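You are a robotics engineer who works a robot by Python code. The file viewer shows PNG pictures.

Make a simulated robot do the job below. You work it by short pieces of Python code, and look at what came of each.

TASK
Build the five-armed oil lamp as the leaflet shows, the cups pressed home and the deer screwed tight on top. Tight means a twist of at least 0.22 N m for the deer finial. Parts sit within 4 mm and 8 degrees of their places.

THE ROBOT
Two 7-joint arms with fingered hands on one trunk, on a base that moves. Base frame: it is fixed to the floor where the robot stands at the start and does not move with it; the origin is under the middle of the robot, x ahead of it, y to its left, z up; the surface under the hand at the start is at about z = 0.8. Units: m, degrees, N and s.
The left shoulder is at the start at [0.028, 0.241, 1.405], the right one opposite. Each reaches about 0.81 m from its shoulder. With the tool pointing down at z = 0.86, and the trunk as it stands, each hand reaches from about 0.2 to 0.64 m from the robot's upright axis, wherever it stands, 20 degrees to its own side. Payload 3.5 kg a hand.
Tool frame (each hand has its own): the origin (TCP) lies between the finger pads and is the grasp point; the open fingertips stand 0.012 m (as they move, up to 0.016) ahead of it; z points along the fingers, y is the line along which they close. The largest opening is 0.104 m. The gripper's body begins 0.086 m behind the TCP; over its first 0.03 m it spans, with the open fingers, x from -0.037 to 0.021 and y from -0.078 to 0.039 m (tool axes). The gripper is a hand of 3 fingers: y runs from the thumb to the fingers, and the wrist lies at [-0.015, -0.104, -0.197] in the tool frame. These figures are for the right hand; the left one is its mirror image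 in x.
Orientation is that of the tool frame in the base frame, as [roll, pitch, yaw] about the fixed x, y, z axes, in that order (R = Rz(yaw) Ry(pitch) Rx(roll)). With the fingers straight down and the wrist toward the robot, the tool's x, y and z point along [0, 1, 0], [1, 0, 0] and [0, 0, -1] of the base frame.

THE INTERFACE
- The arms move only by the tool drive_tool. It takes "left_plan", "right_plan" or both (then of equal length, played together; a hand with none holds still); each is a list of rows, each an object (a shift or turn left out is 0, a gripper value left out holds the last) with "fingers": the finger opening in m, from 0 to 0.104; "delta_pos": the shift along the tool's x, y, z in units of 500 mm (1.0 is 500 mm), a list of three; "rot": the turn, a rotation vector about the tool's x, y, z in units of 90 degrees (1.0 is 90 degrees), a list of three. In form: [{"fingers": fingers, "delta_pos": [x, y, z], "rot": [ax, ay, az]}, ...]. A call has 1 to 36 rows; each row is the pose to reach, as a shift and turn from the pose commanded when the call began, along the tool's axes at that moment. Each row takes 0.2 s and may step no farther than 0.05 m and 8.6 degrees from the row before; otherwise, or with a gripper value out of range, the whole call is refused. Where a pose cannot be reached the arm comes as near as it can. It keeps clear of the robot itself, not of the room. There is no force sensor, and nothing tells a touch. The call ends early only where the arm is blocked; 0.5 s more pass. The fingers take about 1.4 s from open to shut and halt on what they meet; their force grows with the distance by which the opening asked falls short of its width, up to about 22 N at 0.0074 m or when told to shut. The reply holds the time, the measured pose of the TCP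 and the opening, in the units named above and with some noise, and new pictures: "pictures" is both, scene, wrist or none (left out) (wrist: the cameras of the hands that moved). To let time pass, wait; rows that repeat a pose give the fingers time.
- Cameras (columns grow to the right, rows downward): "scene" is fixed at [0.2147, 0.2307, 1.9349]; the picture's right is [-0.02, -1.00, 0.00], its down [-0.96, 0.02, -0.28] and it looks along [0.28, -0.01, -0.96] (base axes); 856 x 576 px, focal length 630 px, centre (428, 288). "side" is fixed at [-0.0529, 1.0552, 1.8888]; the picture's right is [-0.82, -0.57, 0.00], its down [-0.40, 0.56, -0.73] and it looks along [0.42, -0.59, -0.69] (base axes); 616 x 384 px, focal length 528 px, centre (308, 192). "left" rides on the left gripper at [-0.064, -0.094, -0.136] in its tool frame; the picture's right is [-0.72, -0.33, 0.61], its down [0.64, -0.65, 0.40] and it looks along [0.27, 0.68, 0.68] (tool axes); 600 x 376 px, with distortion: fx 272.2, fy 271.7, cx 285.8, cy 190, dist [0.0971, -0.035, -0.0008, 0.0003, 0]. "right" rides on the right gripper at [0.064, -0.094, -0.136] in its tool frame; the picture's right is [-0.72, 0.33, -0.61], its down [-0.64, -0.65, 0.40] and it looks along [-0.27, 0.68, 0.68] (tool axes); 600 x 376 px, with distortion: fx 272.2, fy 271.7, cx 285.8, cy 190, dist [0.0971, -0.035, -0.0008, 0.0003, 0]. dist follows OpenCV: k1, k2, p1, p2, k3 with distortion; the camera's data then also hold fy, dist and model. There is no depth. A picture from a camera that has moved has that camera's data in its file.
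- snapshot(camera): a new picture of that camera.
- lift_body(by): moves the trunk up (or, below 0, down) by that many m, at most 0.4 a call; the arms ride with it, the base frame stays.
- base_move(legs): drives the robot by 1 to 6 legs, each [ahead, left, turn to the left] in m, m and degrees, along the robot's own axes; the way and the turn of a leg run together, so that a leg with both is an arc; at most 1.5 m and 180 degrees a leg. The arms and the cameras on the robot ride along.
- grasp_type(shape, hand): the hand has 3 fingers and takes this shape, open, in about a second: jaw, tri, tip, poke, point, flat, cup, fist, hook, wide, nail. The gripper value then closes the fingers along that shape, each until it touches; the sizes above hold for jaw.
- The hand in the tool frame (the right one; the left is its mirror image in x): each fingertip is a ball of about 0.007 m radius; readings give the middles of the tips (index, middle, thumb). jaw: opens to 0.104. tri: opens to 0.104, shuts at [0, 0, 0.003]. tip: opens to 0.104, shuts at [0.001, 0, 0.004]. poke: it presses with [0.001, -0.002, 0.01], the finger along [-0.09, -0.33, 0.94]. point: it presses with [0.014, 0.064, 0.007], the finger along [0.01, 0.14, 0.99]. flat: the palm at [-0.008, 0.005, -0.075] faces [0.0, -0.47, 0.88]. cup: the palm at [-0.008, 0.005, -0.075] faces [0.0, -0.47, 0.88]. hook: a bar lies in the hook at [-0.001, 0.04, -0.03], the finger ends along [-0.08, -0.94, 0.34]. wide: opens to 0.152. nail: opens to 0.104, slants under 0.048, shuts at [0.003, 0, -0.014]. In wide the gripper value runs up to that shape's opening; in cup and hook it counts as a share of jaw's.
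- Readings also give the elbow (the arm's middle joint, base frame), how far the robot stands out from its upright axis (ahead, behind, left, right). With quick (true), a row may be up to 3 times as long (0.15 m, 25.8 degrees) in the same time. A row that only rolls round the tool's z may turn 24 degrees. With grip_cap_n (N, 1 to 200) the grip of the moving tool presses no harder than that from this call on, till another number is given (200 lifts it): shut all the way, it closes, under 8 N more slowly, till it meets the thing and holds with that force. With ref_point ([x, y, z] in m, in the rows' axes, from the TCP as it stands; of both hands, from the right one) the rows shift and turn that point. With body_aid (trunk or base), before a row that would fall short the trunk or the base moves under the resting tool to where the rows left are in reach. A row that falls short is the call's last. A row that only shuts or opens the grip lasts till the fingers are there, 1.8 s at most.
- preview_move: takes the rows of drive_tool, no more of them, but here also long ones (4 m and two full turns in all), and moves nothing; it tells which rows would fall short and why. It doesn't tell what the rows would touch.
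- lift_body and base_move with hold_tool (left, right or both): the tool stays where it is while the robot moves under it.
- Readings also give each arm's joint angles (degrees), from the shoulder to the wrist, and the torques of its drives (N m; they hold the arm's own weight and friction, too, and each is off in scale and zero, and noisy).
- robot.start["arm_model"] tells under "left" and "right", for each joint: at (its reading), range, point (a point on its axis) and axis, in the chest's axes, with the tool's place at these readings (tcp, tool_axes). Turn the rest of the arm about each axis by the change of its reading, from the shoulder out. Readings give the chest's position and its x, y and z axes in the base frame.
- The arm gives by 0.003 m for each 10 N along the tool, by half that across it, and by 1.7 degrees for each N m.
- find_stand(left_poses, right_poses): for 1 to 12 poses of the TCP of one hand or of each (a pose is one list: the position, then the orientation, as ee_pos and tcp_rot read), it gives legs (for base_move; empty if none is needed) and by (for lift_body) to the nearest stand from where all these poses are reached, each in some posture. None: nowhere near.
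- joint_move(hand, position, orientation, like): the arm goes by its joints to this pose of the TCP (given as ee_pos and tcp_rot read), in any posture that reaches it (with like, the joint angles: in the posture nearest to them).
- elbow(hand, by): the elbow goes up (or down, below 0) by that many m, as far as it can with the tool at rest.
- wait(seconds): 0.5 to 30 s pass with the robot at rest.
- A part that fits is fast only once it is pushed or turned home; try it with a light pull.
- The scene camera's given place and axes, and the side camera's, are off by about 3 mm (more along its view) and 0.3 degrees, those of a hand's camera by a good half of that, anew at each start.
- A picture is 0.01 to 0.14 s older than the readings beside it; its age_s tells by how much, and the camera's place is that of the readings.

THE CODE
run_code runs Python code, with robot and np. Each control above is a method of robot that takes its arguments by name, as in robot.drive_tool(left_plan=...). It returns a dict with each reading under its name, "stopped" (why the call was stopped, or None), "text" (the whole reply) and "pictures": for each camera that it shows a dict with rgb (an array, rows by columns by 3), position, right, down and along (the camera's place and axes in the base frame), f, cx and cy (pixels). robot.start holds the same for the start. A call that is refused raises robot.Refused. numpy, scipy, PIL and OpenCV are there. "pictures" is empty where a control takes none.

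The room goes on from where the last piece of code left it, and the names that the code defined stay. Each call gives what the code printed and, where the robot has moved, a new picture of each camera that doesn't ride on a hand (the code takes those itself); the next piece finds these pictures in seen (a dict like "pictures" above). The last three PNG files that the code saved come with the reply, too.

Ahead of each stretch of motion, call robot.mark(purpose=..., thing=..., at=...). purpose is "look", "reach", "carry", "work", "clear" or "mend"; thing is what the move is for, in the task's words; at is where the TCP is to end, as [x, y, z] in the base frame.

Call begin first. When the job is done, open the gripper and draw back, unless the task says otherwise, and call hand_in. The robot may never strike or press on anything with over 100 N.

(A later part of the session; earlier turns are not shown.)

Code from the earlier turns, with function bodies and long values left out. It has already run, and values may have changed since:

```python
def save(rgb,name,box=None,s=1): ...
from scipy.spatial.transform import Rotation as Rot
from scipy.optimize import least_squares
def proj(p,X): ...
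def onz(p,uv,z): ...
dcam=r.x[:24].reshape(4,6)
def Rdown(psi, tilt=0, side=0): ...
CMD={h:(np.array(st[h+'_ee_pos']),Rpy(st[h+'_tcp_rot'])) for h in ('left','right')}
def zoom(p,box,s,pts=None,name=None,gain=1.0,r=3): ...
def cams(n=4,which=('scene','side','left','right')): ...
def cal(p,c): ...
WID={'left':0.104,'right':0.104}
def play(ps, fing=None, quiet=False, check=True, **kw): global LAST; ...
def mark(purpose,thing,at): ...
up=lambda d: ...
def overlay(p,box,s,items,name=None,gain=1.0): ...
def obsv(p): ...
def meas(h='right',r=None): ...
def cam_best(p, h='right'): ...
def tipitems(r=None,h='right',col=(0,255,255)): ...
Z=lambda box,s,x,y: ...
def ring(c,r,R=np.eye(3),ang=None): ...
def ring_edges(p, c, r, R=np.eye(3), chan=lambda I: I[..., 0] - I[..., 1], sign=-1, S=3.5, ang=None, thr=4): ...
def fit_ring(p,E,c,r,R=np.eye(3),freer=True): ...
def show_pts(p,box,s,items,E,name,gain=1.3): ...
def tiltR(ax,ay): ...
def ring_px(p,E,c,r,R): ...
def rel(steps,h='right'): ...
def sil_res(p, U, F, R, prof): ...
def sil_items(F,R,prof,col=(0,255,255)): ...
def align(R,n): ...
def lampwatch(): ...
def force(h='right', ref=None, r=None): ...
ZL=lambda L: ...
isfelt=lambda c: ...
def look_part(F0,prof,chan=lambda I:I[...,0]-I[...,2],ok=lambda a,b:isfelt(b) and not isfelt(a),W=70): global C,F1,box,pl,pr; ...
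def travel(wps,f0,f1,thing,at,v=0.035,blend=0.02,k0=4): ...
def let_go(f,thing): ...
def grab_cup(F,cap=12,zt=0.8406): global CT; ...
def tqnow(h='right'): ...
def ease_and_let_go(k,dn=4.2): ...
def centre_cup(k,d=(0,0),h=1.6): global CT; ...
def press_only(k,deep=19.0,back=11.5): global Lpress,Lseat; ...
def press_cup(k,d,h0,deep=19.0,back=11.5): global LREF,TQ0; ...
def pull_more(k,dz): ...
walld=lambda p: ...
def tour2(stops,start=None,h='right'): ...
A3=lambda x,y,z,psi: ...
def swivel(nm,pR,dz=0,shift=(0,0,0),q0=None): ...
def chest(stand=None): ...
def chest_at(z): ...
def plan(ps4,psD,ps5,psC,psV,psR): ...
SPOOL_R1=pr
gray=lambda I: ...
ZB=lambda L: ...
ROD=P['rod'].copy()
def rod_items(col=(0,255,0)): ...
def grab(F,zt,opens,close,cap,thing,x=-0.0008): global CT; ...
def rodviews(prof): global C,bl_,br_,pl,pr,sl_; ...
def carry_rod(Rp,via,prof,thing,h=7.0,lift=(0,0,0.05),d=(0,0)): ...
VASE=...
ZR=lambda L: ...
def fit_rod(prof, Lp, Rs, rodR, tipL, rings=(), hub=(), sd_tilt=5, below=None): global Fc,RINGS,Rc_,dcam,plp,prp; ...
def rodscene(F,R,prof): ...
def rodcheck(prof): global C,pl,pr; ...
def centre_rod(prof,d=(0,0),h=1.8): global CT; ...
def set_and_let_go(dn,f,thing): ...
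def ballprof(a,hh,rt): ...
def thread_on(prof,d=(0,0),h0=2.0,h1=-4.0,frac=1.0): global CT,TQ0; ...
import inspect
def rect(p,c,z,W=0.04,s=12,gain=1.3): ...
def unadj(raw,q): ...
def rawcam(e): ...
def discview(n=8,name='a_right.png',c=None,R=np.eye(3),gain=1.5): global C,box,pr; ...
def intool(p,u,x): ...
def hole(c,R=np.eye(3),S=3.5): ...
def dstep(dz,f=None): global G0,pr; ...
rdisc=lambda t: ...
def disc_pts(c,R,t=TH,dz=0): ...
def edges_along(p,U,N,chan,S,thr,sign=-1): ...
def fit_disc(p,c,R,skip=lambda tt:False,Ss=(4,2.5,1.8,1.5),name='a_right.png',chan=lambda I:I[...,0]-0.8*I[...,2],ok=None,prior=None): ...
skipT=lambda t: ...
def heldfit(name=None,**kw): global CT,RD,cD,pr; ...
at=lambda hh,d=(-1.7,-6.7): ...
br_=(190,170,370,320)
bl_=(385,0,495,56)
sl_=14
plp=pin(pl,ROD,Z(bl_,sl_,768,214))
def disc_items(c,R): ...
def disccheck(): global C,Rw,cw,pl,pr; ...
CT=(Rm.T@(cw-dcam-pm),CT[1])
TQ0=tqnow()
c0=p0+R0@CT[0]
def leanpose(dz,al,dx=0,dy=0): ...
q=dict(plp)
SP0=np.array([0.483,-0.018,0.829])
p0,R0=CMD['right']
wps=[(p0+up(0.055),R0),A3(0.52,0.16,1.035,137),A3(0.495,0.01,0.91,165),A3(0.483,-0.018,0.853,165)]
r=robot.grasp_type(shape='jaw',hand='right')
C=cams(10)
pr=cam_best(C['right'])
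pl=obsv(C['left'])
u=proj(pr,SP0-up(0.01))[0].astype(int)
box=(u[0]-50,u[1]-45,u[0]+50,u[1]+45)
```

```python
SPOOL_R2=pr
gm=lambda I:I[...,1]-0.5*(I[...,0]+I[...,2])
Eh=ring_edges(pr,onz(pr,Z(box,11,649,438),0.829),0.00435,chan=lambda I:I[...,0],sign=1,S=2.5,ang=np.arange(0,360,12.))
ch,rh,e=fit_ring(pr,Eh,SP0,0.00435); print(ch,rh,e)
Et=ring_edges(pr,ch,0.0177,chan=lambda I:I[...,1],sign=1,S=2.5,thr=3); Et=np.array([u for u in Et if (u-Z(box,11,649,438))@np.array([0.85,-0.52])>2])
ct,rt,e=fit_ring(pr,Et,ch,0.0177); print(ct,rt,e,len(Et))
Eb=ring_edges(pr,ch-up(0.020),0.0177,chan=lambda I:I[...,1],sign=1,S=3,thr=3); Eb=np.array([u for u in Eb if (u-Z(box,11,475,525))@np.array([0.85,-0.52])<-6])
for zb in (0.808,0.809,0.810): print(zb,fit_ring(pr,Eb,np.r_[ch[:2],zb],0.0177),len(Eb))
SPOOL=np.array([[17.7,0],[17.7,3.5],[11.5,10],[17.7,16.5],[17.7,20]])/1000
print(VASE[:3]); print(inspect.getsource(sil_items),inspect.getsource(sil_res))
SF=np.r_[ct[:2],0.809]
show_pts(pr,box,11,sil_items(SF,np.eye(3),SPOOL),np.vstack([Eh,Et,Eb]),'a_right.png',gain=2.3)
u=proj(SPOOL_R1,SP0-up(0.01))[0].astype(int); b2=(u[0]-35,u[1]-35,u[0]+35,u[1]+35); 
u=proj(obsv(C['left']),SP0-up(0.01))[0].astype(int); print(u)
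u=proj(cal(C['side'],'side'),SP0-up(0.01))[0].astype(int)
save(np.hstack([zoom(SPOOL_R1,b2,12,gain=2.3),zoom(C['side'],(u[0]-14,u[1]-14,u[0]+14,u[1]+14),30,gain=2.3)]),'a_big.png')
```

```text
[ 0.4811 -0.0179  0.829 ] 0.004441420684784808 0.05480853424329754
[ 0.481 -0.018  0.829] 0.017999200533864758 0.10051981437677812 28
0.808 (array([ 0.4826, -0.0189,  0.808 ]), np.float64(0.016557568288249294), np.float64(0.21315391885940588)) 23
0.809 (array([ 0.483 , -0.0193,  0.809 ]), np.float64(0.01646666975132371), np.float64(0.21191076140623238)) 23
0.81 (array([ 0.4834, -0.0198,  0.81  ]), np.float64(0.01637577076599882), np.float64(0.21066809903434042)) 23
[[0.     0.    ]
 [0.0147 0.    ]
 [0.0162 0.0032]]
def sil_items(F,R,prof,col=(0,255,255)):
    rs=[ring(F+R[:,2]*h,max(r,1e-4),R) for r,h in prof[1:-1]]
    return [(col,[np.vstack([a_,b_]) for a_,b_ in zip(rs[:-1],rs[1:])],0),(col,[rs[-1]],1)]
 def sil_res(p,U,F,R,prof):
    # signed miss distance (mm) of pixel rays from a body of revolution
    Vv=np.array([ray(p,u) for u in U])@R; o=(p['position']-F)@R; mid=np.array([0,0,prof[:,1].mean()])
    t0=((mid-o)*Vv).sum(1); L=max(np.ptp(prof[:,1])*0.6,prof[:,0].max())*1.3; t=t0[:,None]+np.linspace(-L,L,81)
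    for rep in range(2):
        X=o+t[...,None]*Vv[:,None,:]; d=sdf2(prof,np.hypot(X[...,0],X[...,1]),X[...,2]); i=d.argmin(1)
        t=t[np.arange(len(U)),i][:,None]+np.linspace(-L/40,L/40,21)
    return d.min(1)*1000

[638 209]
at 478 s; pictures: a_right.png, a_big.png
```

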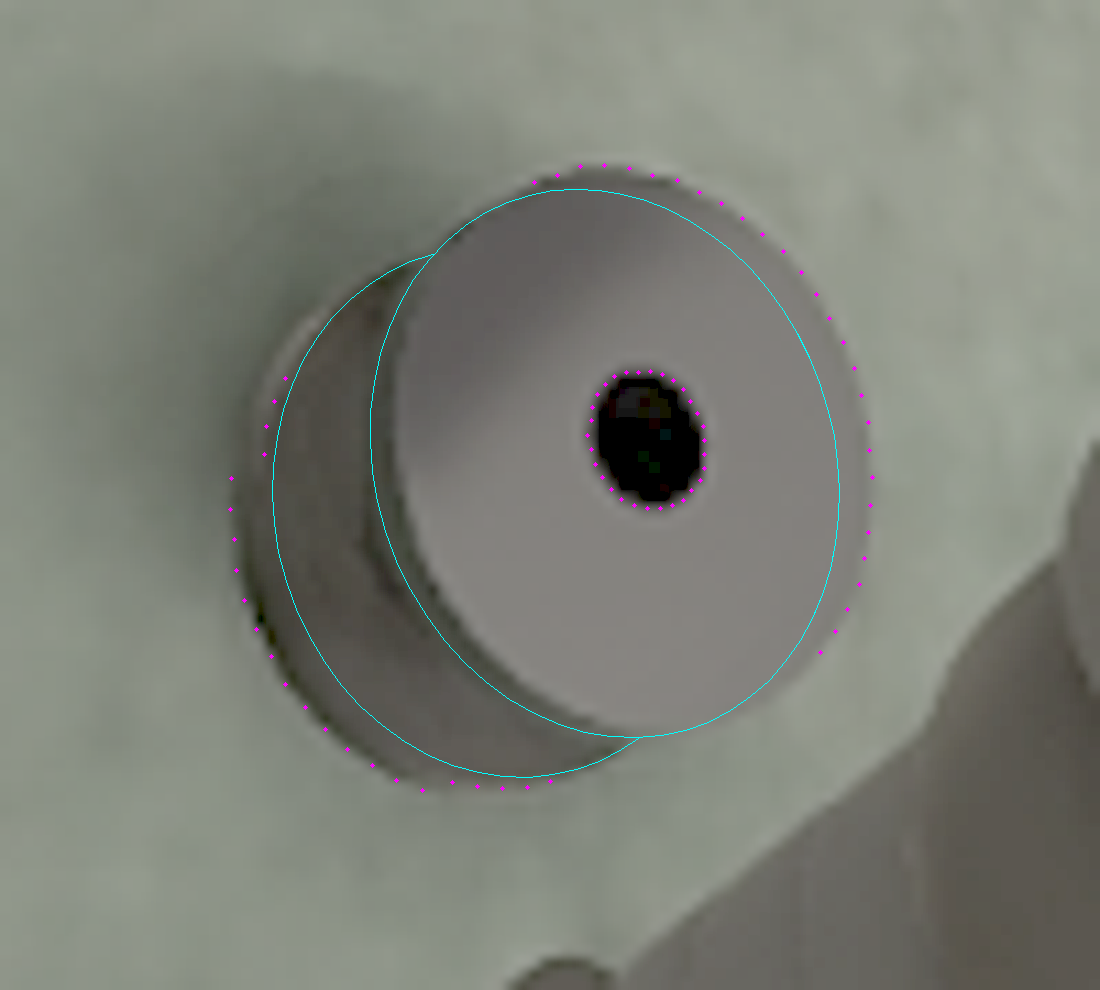

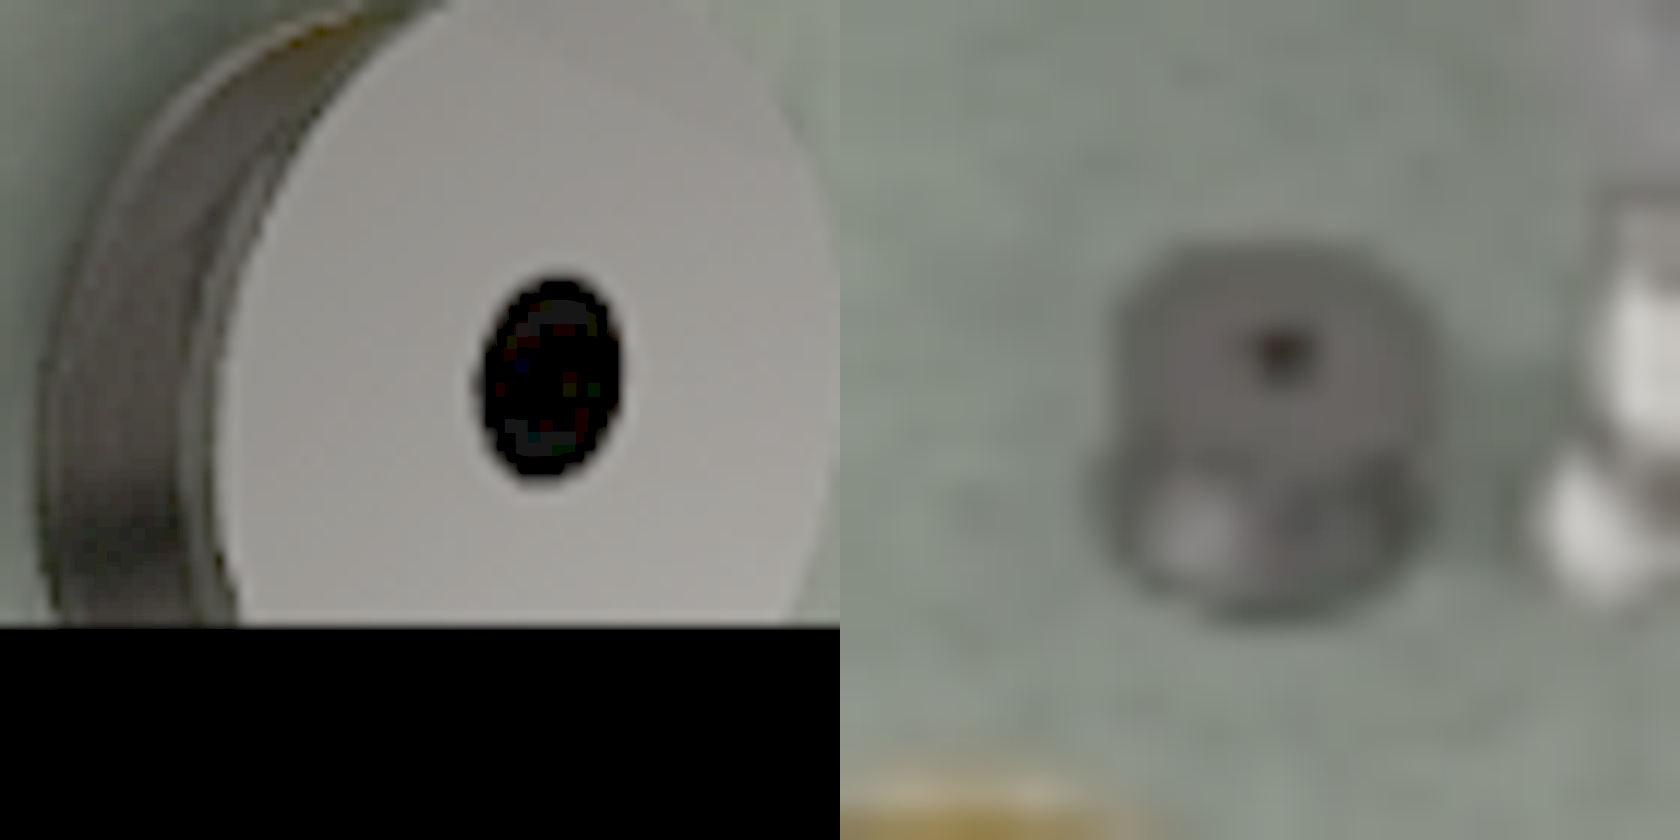

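```python
SPOOL=np.array([[0,0],[17.8,0],[17.8,3.8],[12,10.6],[17.8,17.4],[17.8,21.2],[0,21.2]])/1000
SF=np.array([0.4811,-0.018,0.808])
r=grab(SF,0.8285,[0.07,0.052,0.048],0.025,10,'black spool',x=-0.0009)
C=cams(8,('right',)); pr=cam_best(C['right']); pm,Rm=meas('right'); G0=pr
box=(215,180,335,310); overlay(pr,box,8,sil_items(pm+Rm@CT[0],Rm@CT[1],SPOOL)+tipitems(),'a_right.png',gain=2.0); print(CT[0]*1000)
```

```text
right t 479.4 pos [ 0.4801 -0.018   0.8267] err mm [-0.5 -2.1  1.9] rot err [-0.14  0.22 -0.17] w 0.0523 elbow [0.4269, -0.1847, 1.1957] q [55.3, 97.8, -84.3, 104.5, 121.0, -73.2, -130.1] tq [3.34, 9.58, 3.91, 1.01, 0.44, -0.48, 0.21] chest z 1.1857 
part in tool [-0.3 -1.  18.7]
right t 480.8 pos [ 0.4802 -0.0181  0.8265] err mm [-0.5 -2.2  1.7] rot err [-0.1   0.15 -0.23] w 0.0287 elbow [0.4269, -0.1847, 1.1957] q [55.3, 97.8, -84.3, 104.5, 121.0, -73.1, -130.1] tq [3.15, 8.71, 3.84, 0.65, 0.45, -0.52, 0.19] chest z 1.1857 
tips [[0.0061, 0.019, 0.0028], [-0.011, 0.0189, 0.0029], [0.0011, -0.0201, 0.0014]]
[-0.6352  0.     18.4916]
at 481 s; pictures: scene, side, a_right.png
```

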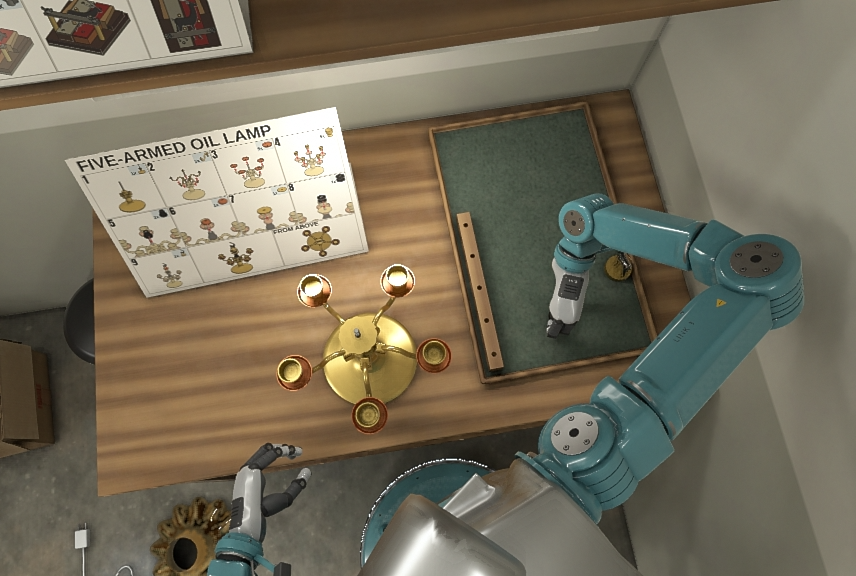

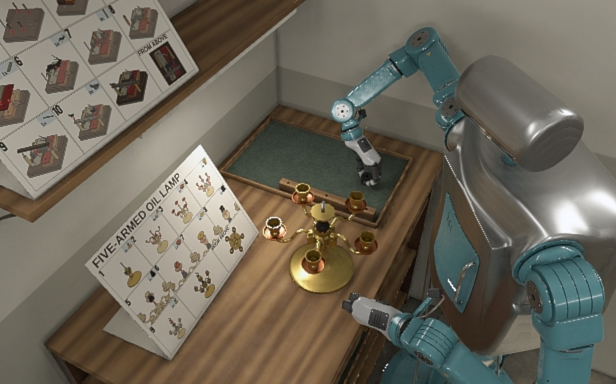

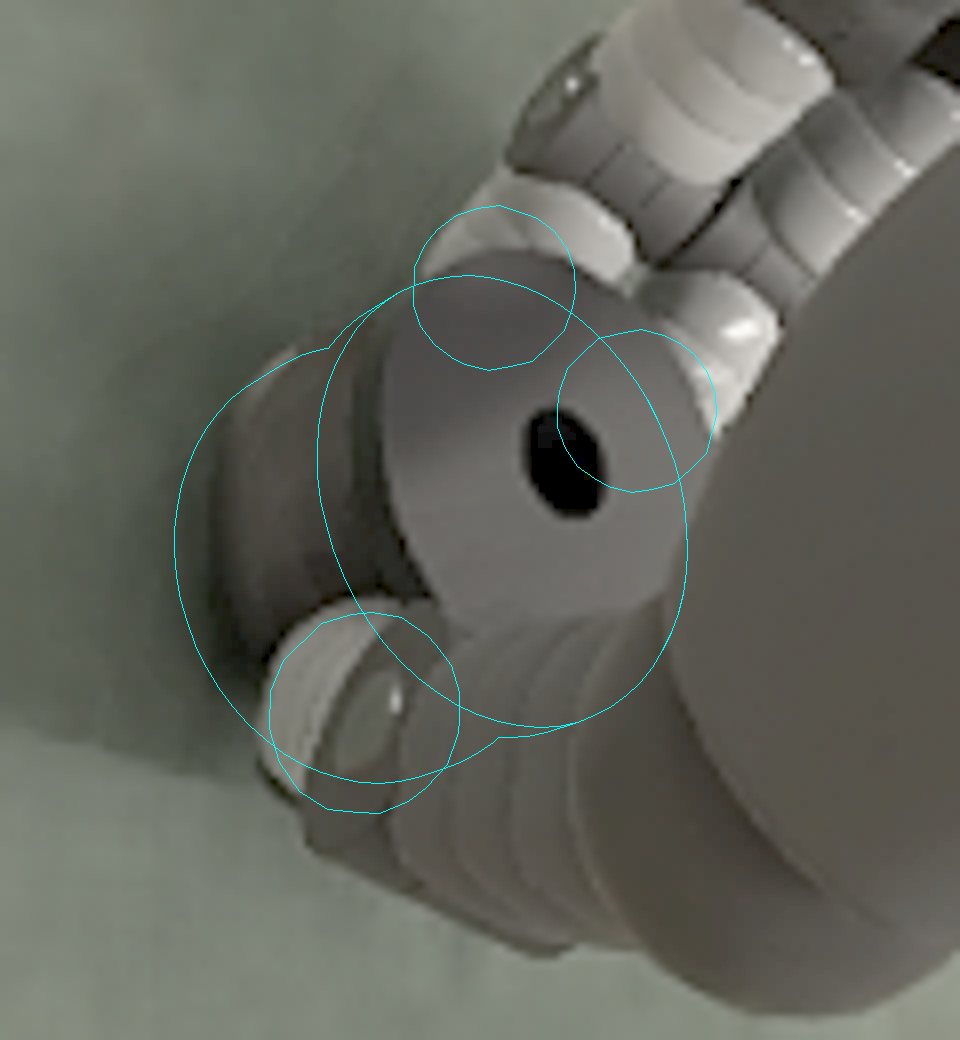

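```python
def fit_spool(p,F,R,Us,Ut,name='a_right.png',box=(215,180,335,310),s_=8):
    Hs=SPOOL[-1,1]
    for S in (4,2):
        Eh=ring_edges(p,F+R[:,2]*Hs,0.0044,R,chan=lambda I:I[...,0],sign=1,S=S,ang=np.arange(0,360,15.))
        un=lambda x:(F+x[:3]/1000,tiltR(*x[3:5])@R)
        def f(x):
            F_,R_=un(x); return np.concatenate([ring_px(p,Eh,F_+R_[:,2]*Hs,0.0044,R_)/0.25,ring_px(p,np.array(Ut),F_+R_[:,2]*Hs,0.0178,R_)/0.4,sil_res(p,Us,F_,R_,SPOOL)/0.4,x[3:]/8,x[:3]/8])
        s=least_squares(f,np.zeros(5),loss='soft_l1',jac=lambda x:np.array([(f(x+0.05*e)-f(x-0.05*e))/0.1 for e in np.eye(5)]).T,max_nfev=12); F,R=un(s.x)
    pm,Rm=meas('right'); print('bottom in tool',(Rm.T@(F-pm)*1000).round(1),'tilt',np.degrees(R[:2,2]).round(1),'rms',np.sqrt(np.mean(s.fun**2)).round(2))
    show_pts(p,box,s_,sil_items(F,R,SPOOL)+[((255,255,0),[ring(F+R[:,2]*Hs,0.0044,R)],1)],list(Eh)+list(Us)+list(Ut),name,gain=2.4); return F,R
Ut=[Z(box,8,*u) for u in [(525,249),(470,255),(580,262),(630,297),(675,350),(705,410),(383,420),(385,370),(392,490),(410,555),(430,600)]]
Us=[Z(box,8,*u) for u in [(290,347),(250,378),(222,430),(208,500),(212,570),(235,640)]]
Fs,Rs_=fit_spool(pr,pm+Rm@CT[0]+up(0.006),np.eye(3),Us,Ut)
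```

```text
bottom in tool [ 0.9 -0.8 11.6] tilt [-1.5  4.1] rms 0.64
at 481 s; pictures: a_right.png
```

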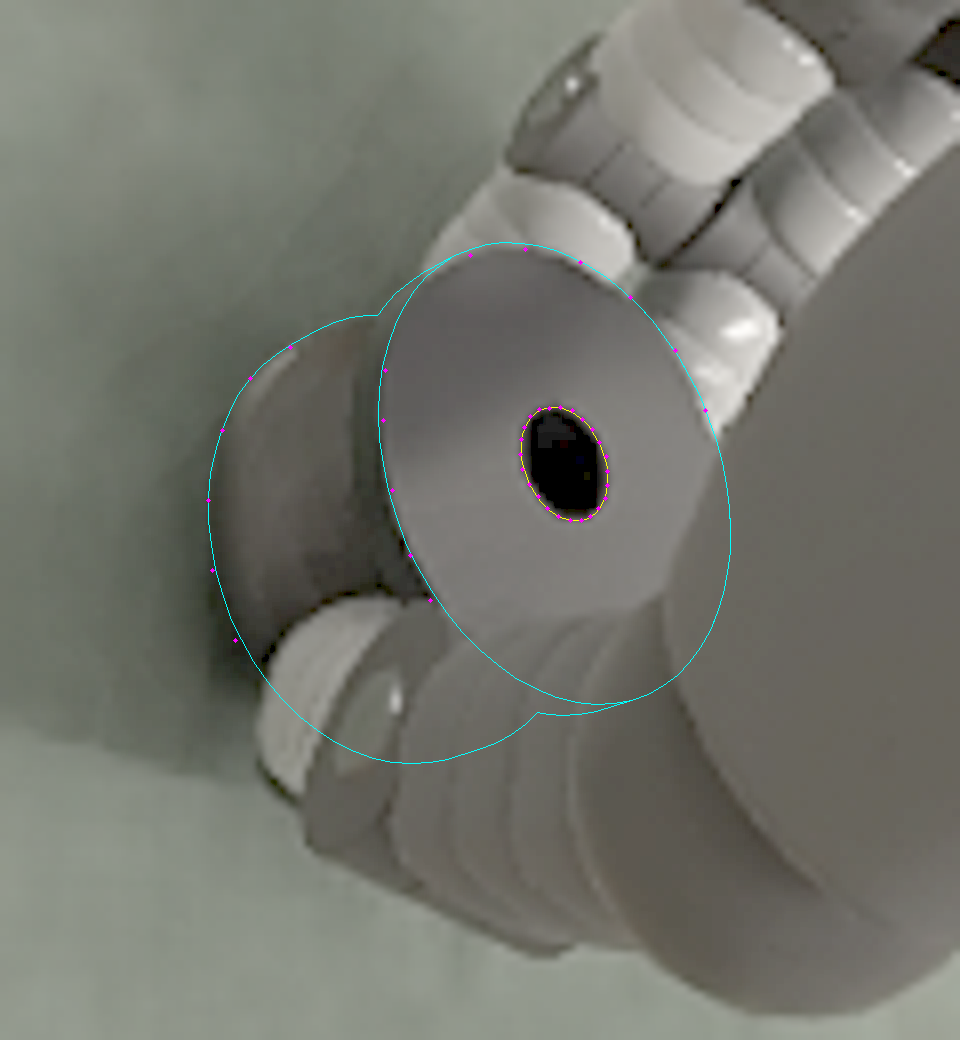

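```python
CT=(Rm.T@(Fs-pm),Rm.T@Rs_); Rb=Rdown(110); Rw=Rb@CT[1]; nn=Rw[:,2]*0.25+np.array([0,0,0.75]); nn/=np.linalg.norm(nn)
Rp=align(Rw,nn)@Rw.T@Rb; print(np.degrees((Rp@CT[1])[:2,2]))
via=[A3(0.51,0.05,0.94,160),A3(0.51,0.18,1.065,137)]
tour2([('rod',[(CMD['right'][0]+up(0.05),CMD['right'][1])]+via+[(ROD+up(0.04),Rp),(ROD+up(0.018),Rp)])])
carry_rod(Rp,via,SPOOL,'black spool',h=5.5,lift=(0,0,0.05),d=(-4.5,0.0))
```

```text
[0.5813 0.9117]
  rod    maxerr 0.1 marg 15 wall: elbow 0.092 wrist 0.230 [ 85.  62. -60. 129.  95. -69.  -2.] elbow [ 0.52 -0.03  1.16] 17
right t 485.1 pos [0.4121 0.3275 1.055 ] err mm [ 2.5 -0.5  0.2] rot err [-0.03  0.04 -0.14] w 0.028 elbow [0.515, -0.0344, 1.1681] q [89.1, 62.5, -64.4, 129.0, 95.9, -67.2, -1.1] tq [8.96, 1.45, 5.09, -0.21, 0.21, 0.75, 0.17] chest z 1.1851 
19 [[0.0059, 0.0196, 0.0039], [-0.011, 0.0189, 0.0029], [-0.0001, -0.0222, 0.0029]]
at 485 s; pictures: scene, side, a_right.png, a_left.png
```

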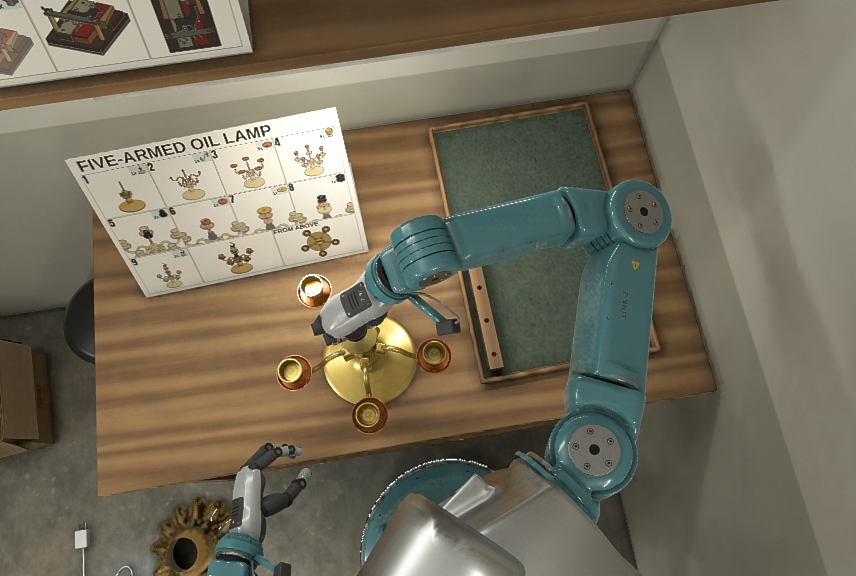

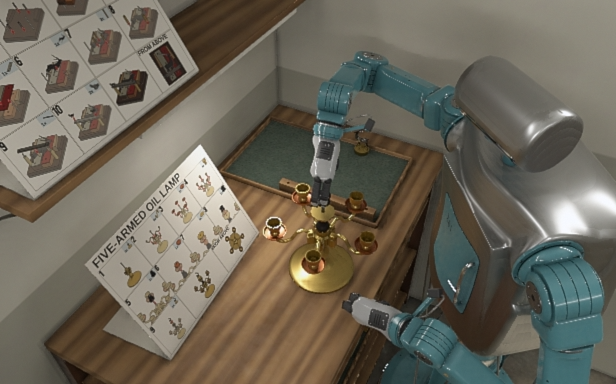

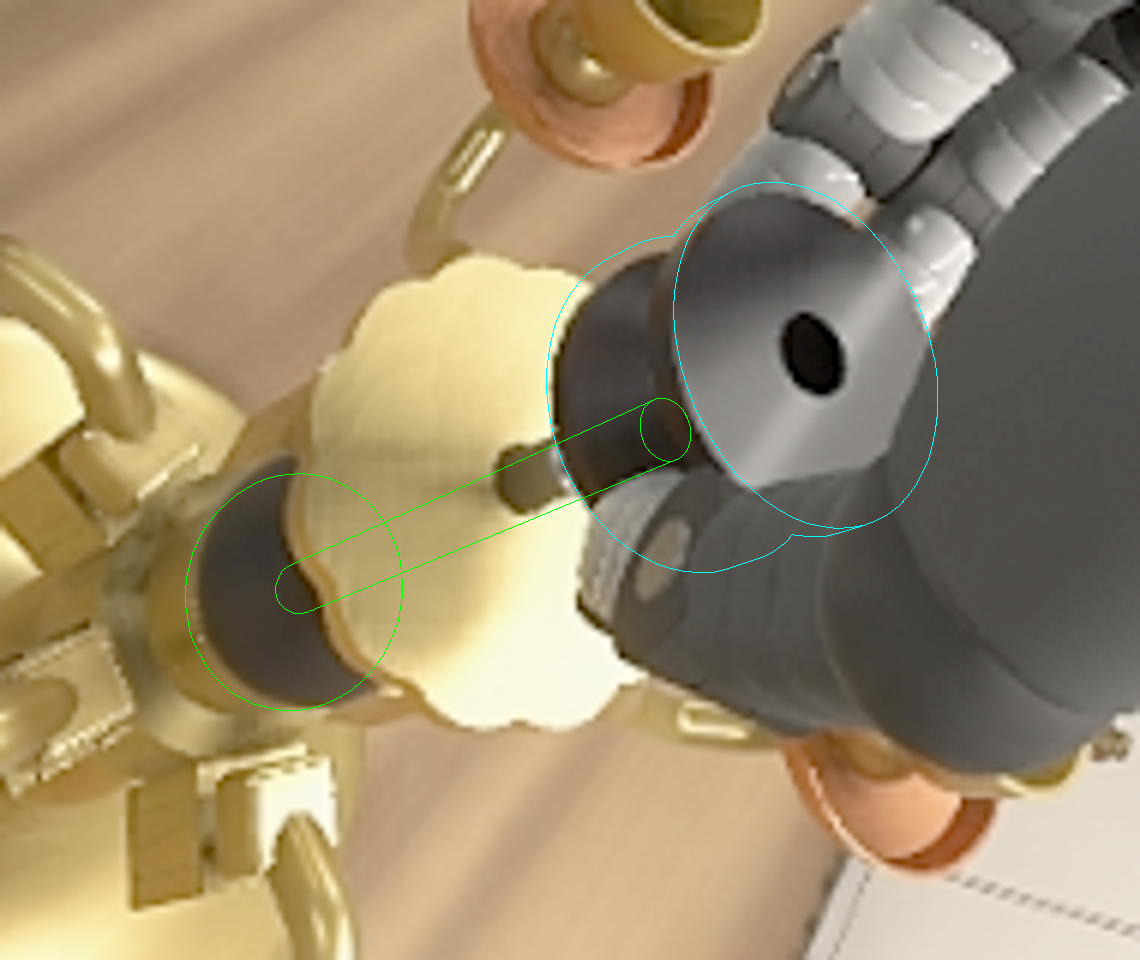

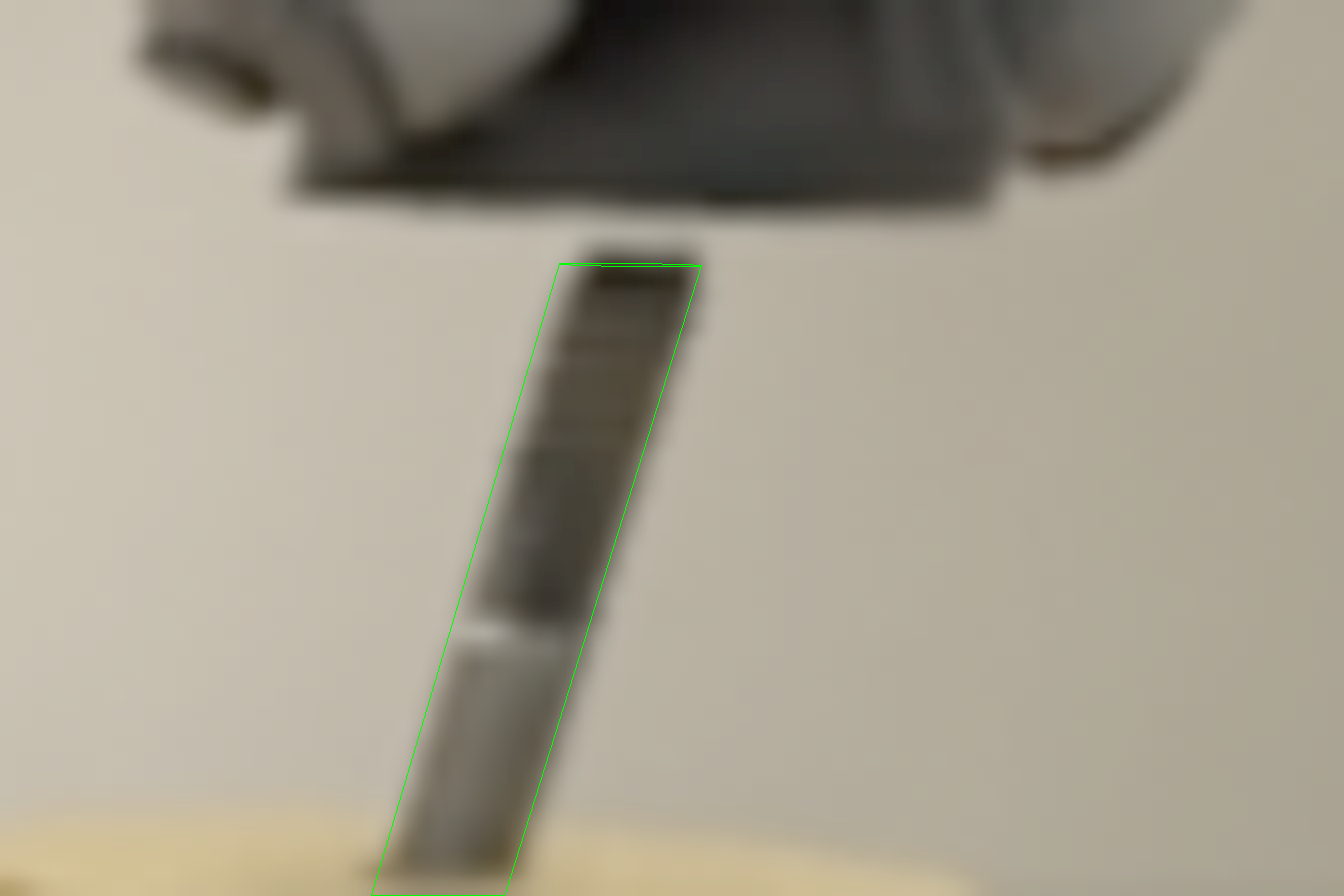

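```python
pm,Rm=meas('right'); Hs=SPOOL[-1,1]
Eh=ring_edges(pr,onz(pr,Z(br_,6,813,353),(pm+Rm@CT[0])[2]+Hs-0.001),0.0044,chan=lambda I:I[...,0],sign=1,S=2.5,ang=np.arange(0,360,20.))
Lp=[Z(bl_,sl_,*u) for u in [(292,170),(298,135),(340,207),(450,212),(600,215),(750,217),(900,216),(965,213),(997,180),(1005,140)]]
Rs=[Z(br_,6,*u) for u in [(554,400),(558,440),(574,478),(561,340),(585,297),(620,268),(655,253)]]
Ut=[Z(br_,6,*u) for u in [(770,193),(820,205),(865,232),(903,282),(922,322),(690,400),(720,455),(676,330)]]
rodR=[Z(br_,6,*u) for u in [(530,446),(548,440),(535,513),(570,499)]]
Uh=[Z(br_,6,*u) for u in [(194,600),(200,640),(222,678),(262,705),(200,550),(218,510)]]
fit_rod(SPOOL,Lp,Rs,rodR,Z(bl_,sl_,642,247),rings=[(list(Eh),Hs,0.0044),(Ut,Hs,0.0178)],hub=[(Uh,0.9493,0.0163)])
```

```text
bottom - rod tip [0.4 1.4 2. ] tilt [-1.3  0.4] cam off [ 0.5 -0.2 -1.2] in tool [-1.5  0.4 14.2] rms 0.77
at 485 s; pictures: a_right.png, a_left.png
```

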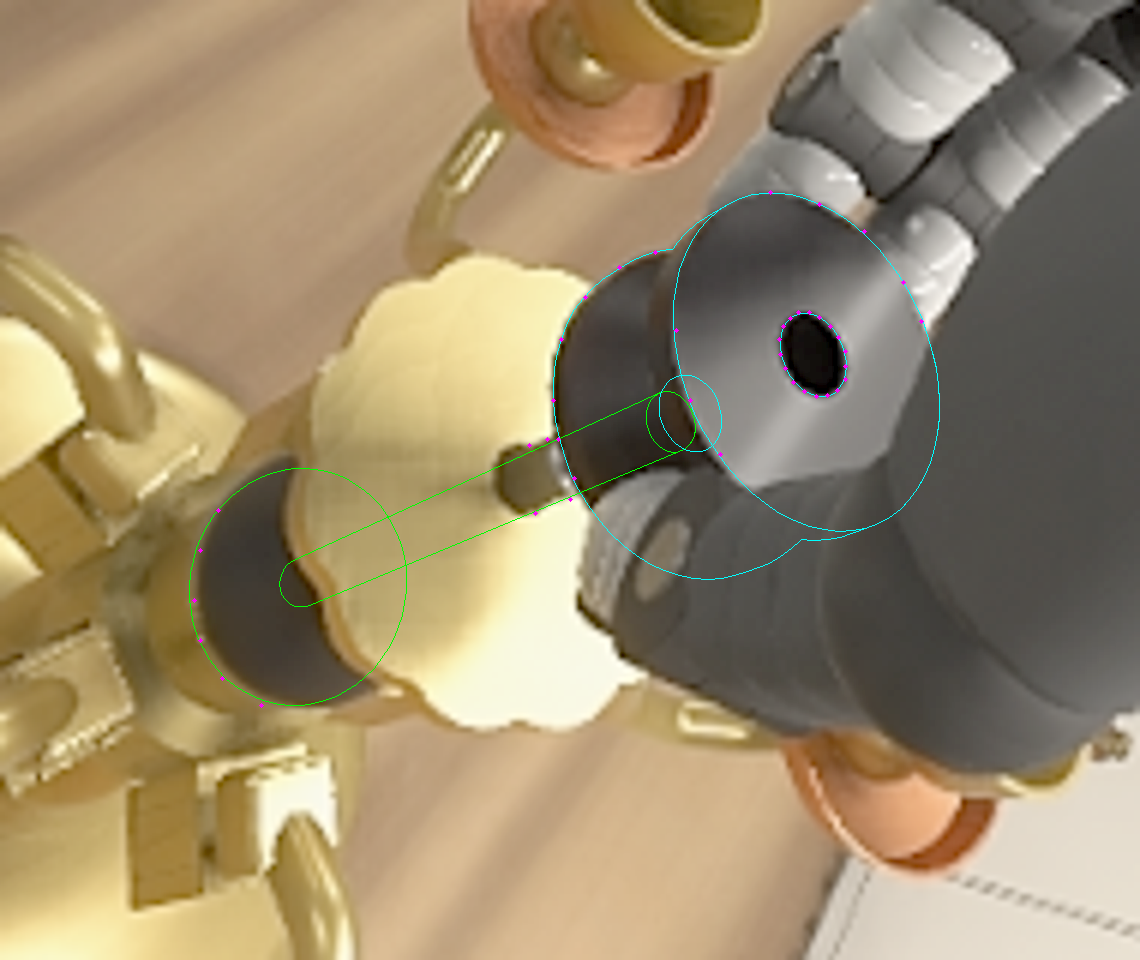

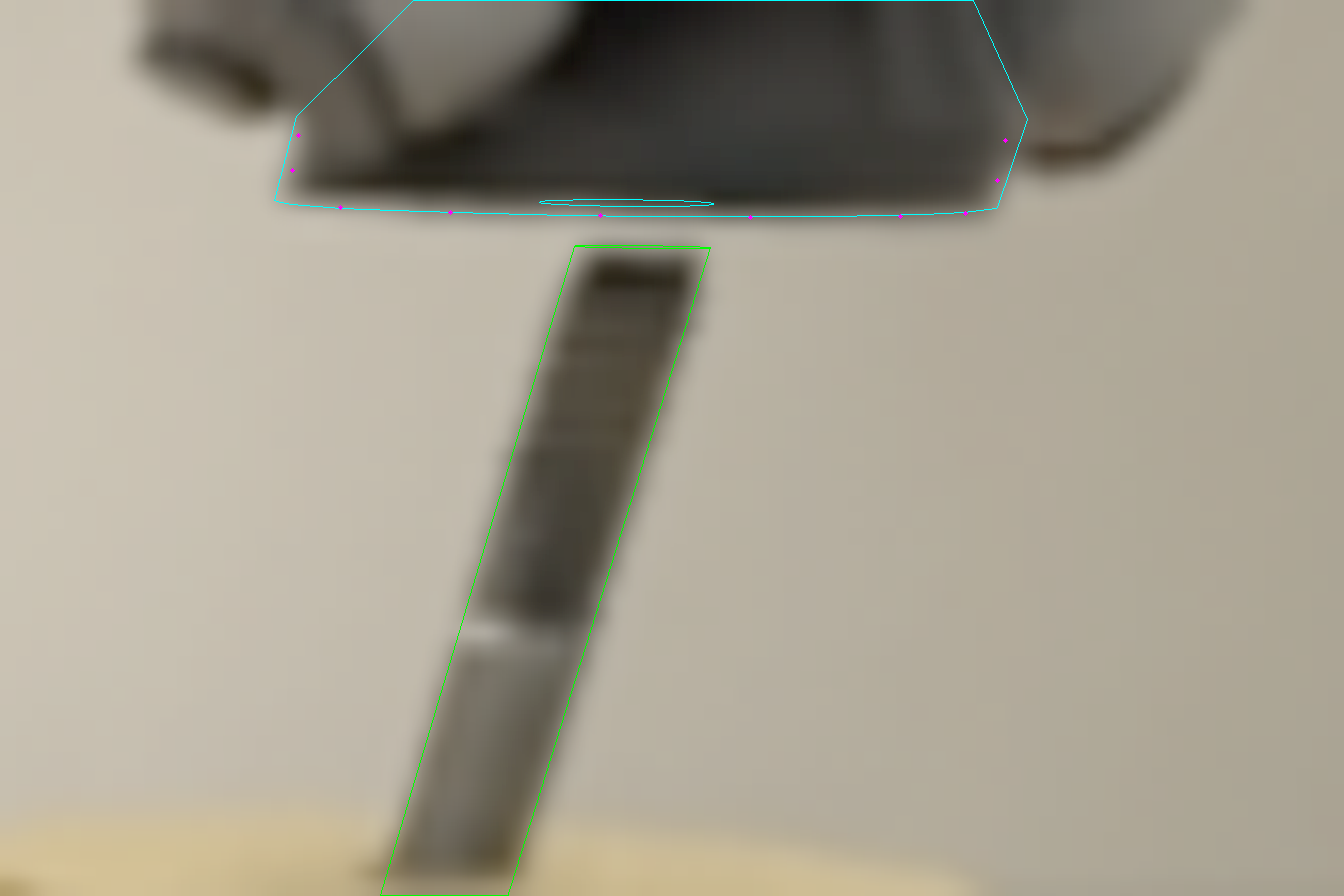

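```python
pm,Rm=meas('right'); CT=(Rm.T@(Fc-dcam-pm),Rm.T@Rc_); TQ0=tqnow()
play({'right':rel([(-0.1,-0.8,-0.8),(-0.1,-0.8,-2.2),(-0.1,-0.7,-4),(-0.1,-0.6,-6.5)])},check=False); print('force',force(ref=TQ0)[0]); rodcheck(SPOOL); lampwatch()
```

```text
right t 486.4 pos [0.4101 0.327  1.0487] err mm [ 0.6 -0.3  0.5] rot err [-0.    0.14 -0.12] w 0.026 elbow [0.5179, -0.0362, 1.1673] q [88.1, 63.0, -64.7, 129.6, 95.0, -66.4, -1.2] tq [8.97, 1.4, 4.87, 0.19, 0.15, 0.72, 0.19] chest z 1.1851 
force [-0.2  0.2 -0.7]
by readings bottom - tip [-1.7  0.9 -4.3] px/mm right [[4.7, 7.1], [5.3, -4.9], [4.9, -2.1]] left [[-5.7, -0.4], [-19.3, -0.2], [6.8, -22.1]]
lamp px {'leaflet': [0.03, 0.07], 'hub': [-0.05, -0.05], 'baseR': [-0.06, 0.04], 'baseL': [0.03, -0.04], 'cupE': [0.03, -0.08]}
at 486 s; pictures: scene, side, a_right.png, a_left.png
```

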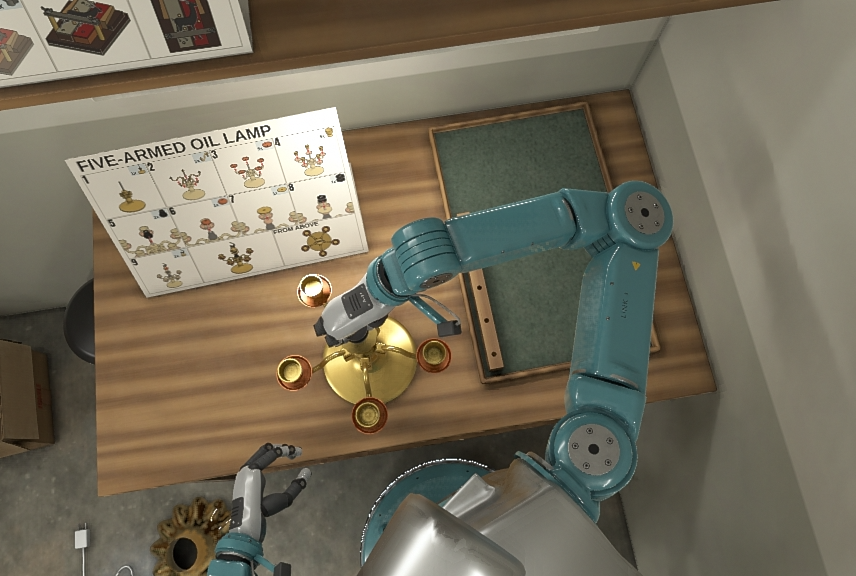

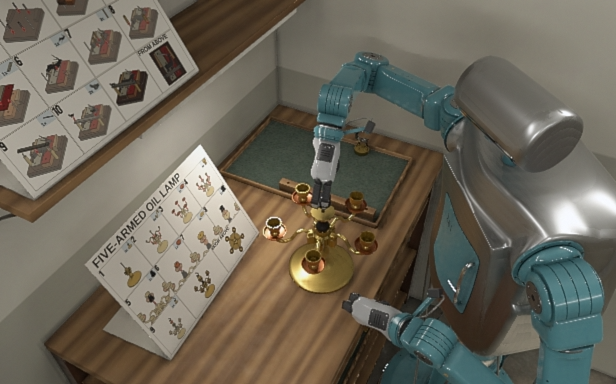

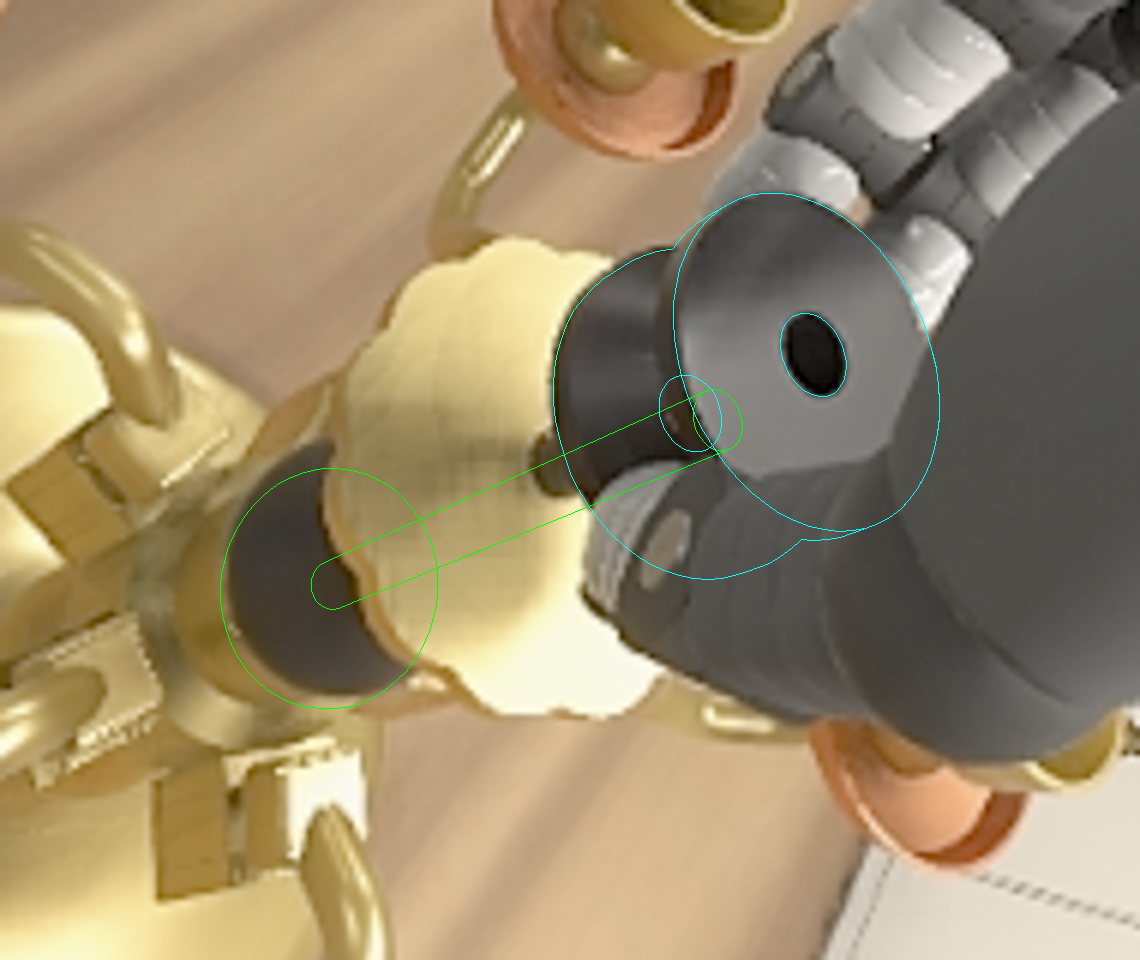

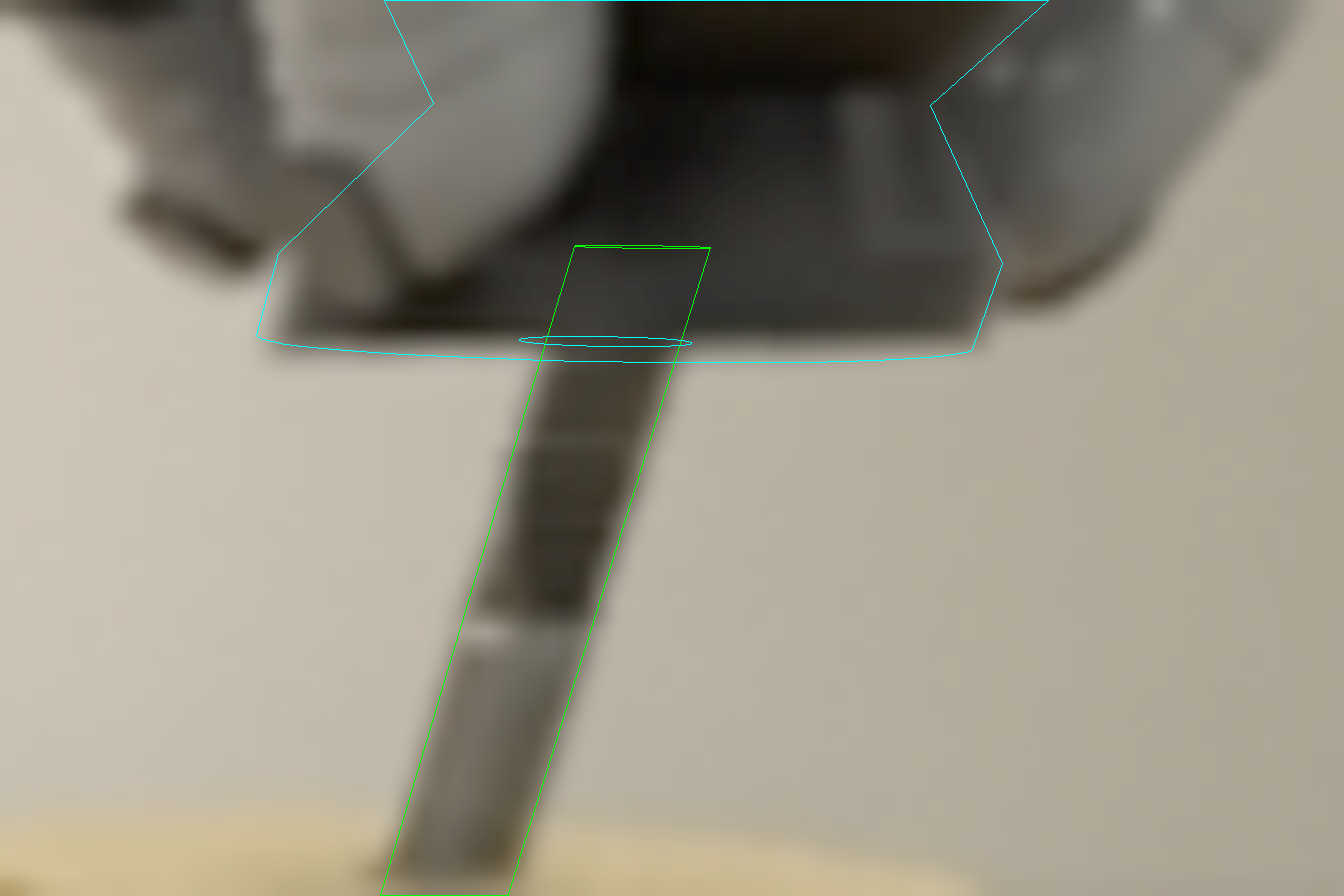

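```python
TQ0=tqnow()
play({'right':rel([(0.2,0.1,-4),(0.2,0.2,-10),(0.2,0.4,-16),(0.2,0.5,-21),(0.2,0.5,-24)])},check=False); print('force',force(ref=TQ0)[0]); bl_=(385,0,479,72); sl_=14; rodcheck(SPOOL); lampwatch()
```

```text
right t 487.7 pos [0.4109 0.3255 1.0255] err mm [ 1.2 -2.4  1.3] rot err [ 0.    0.02 -0.01] w 0.0232 elbow [0.5148, -0.0401, 1.1564] q [84.9, 63.9, -66.1, 130.6, 91.8, -63.7, -1.8] tq [8.37, 1.92, 4.78, 0.62, 0.17, 0.77, 0.18] chest z 1.1851 
force [-0.4  0.3 -0.5]
by readings bottom - tip [ -0.8  -0.6 -27.5] px/mm right [[5.0, 7.7], [5.2, -4.9], [5.7, -2.4]] left [[-5.0, -0.4], [-16.9, -0.2], [5.9, -19.3]]
lamp px {'leaflet': [0.04, 0.06], 'hub': [-0.05, -0.04], 'baseR': [-0.04, 0.01], 'baseL': [0.08, -0.0], 'cupE': [-0.0, 0.03]}
at 488 s; pictures: scene, side, a_right.png, a_left.png
```

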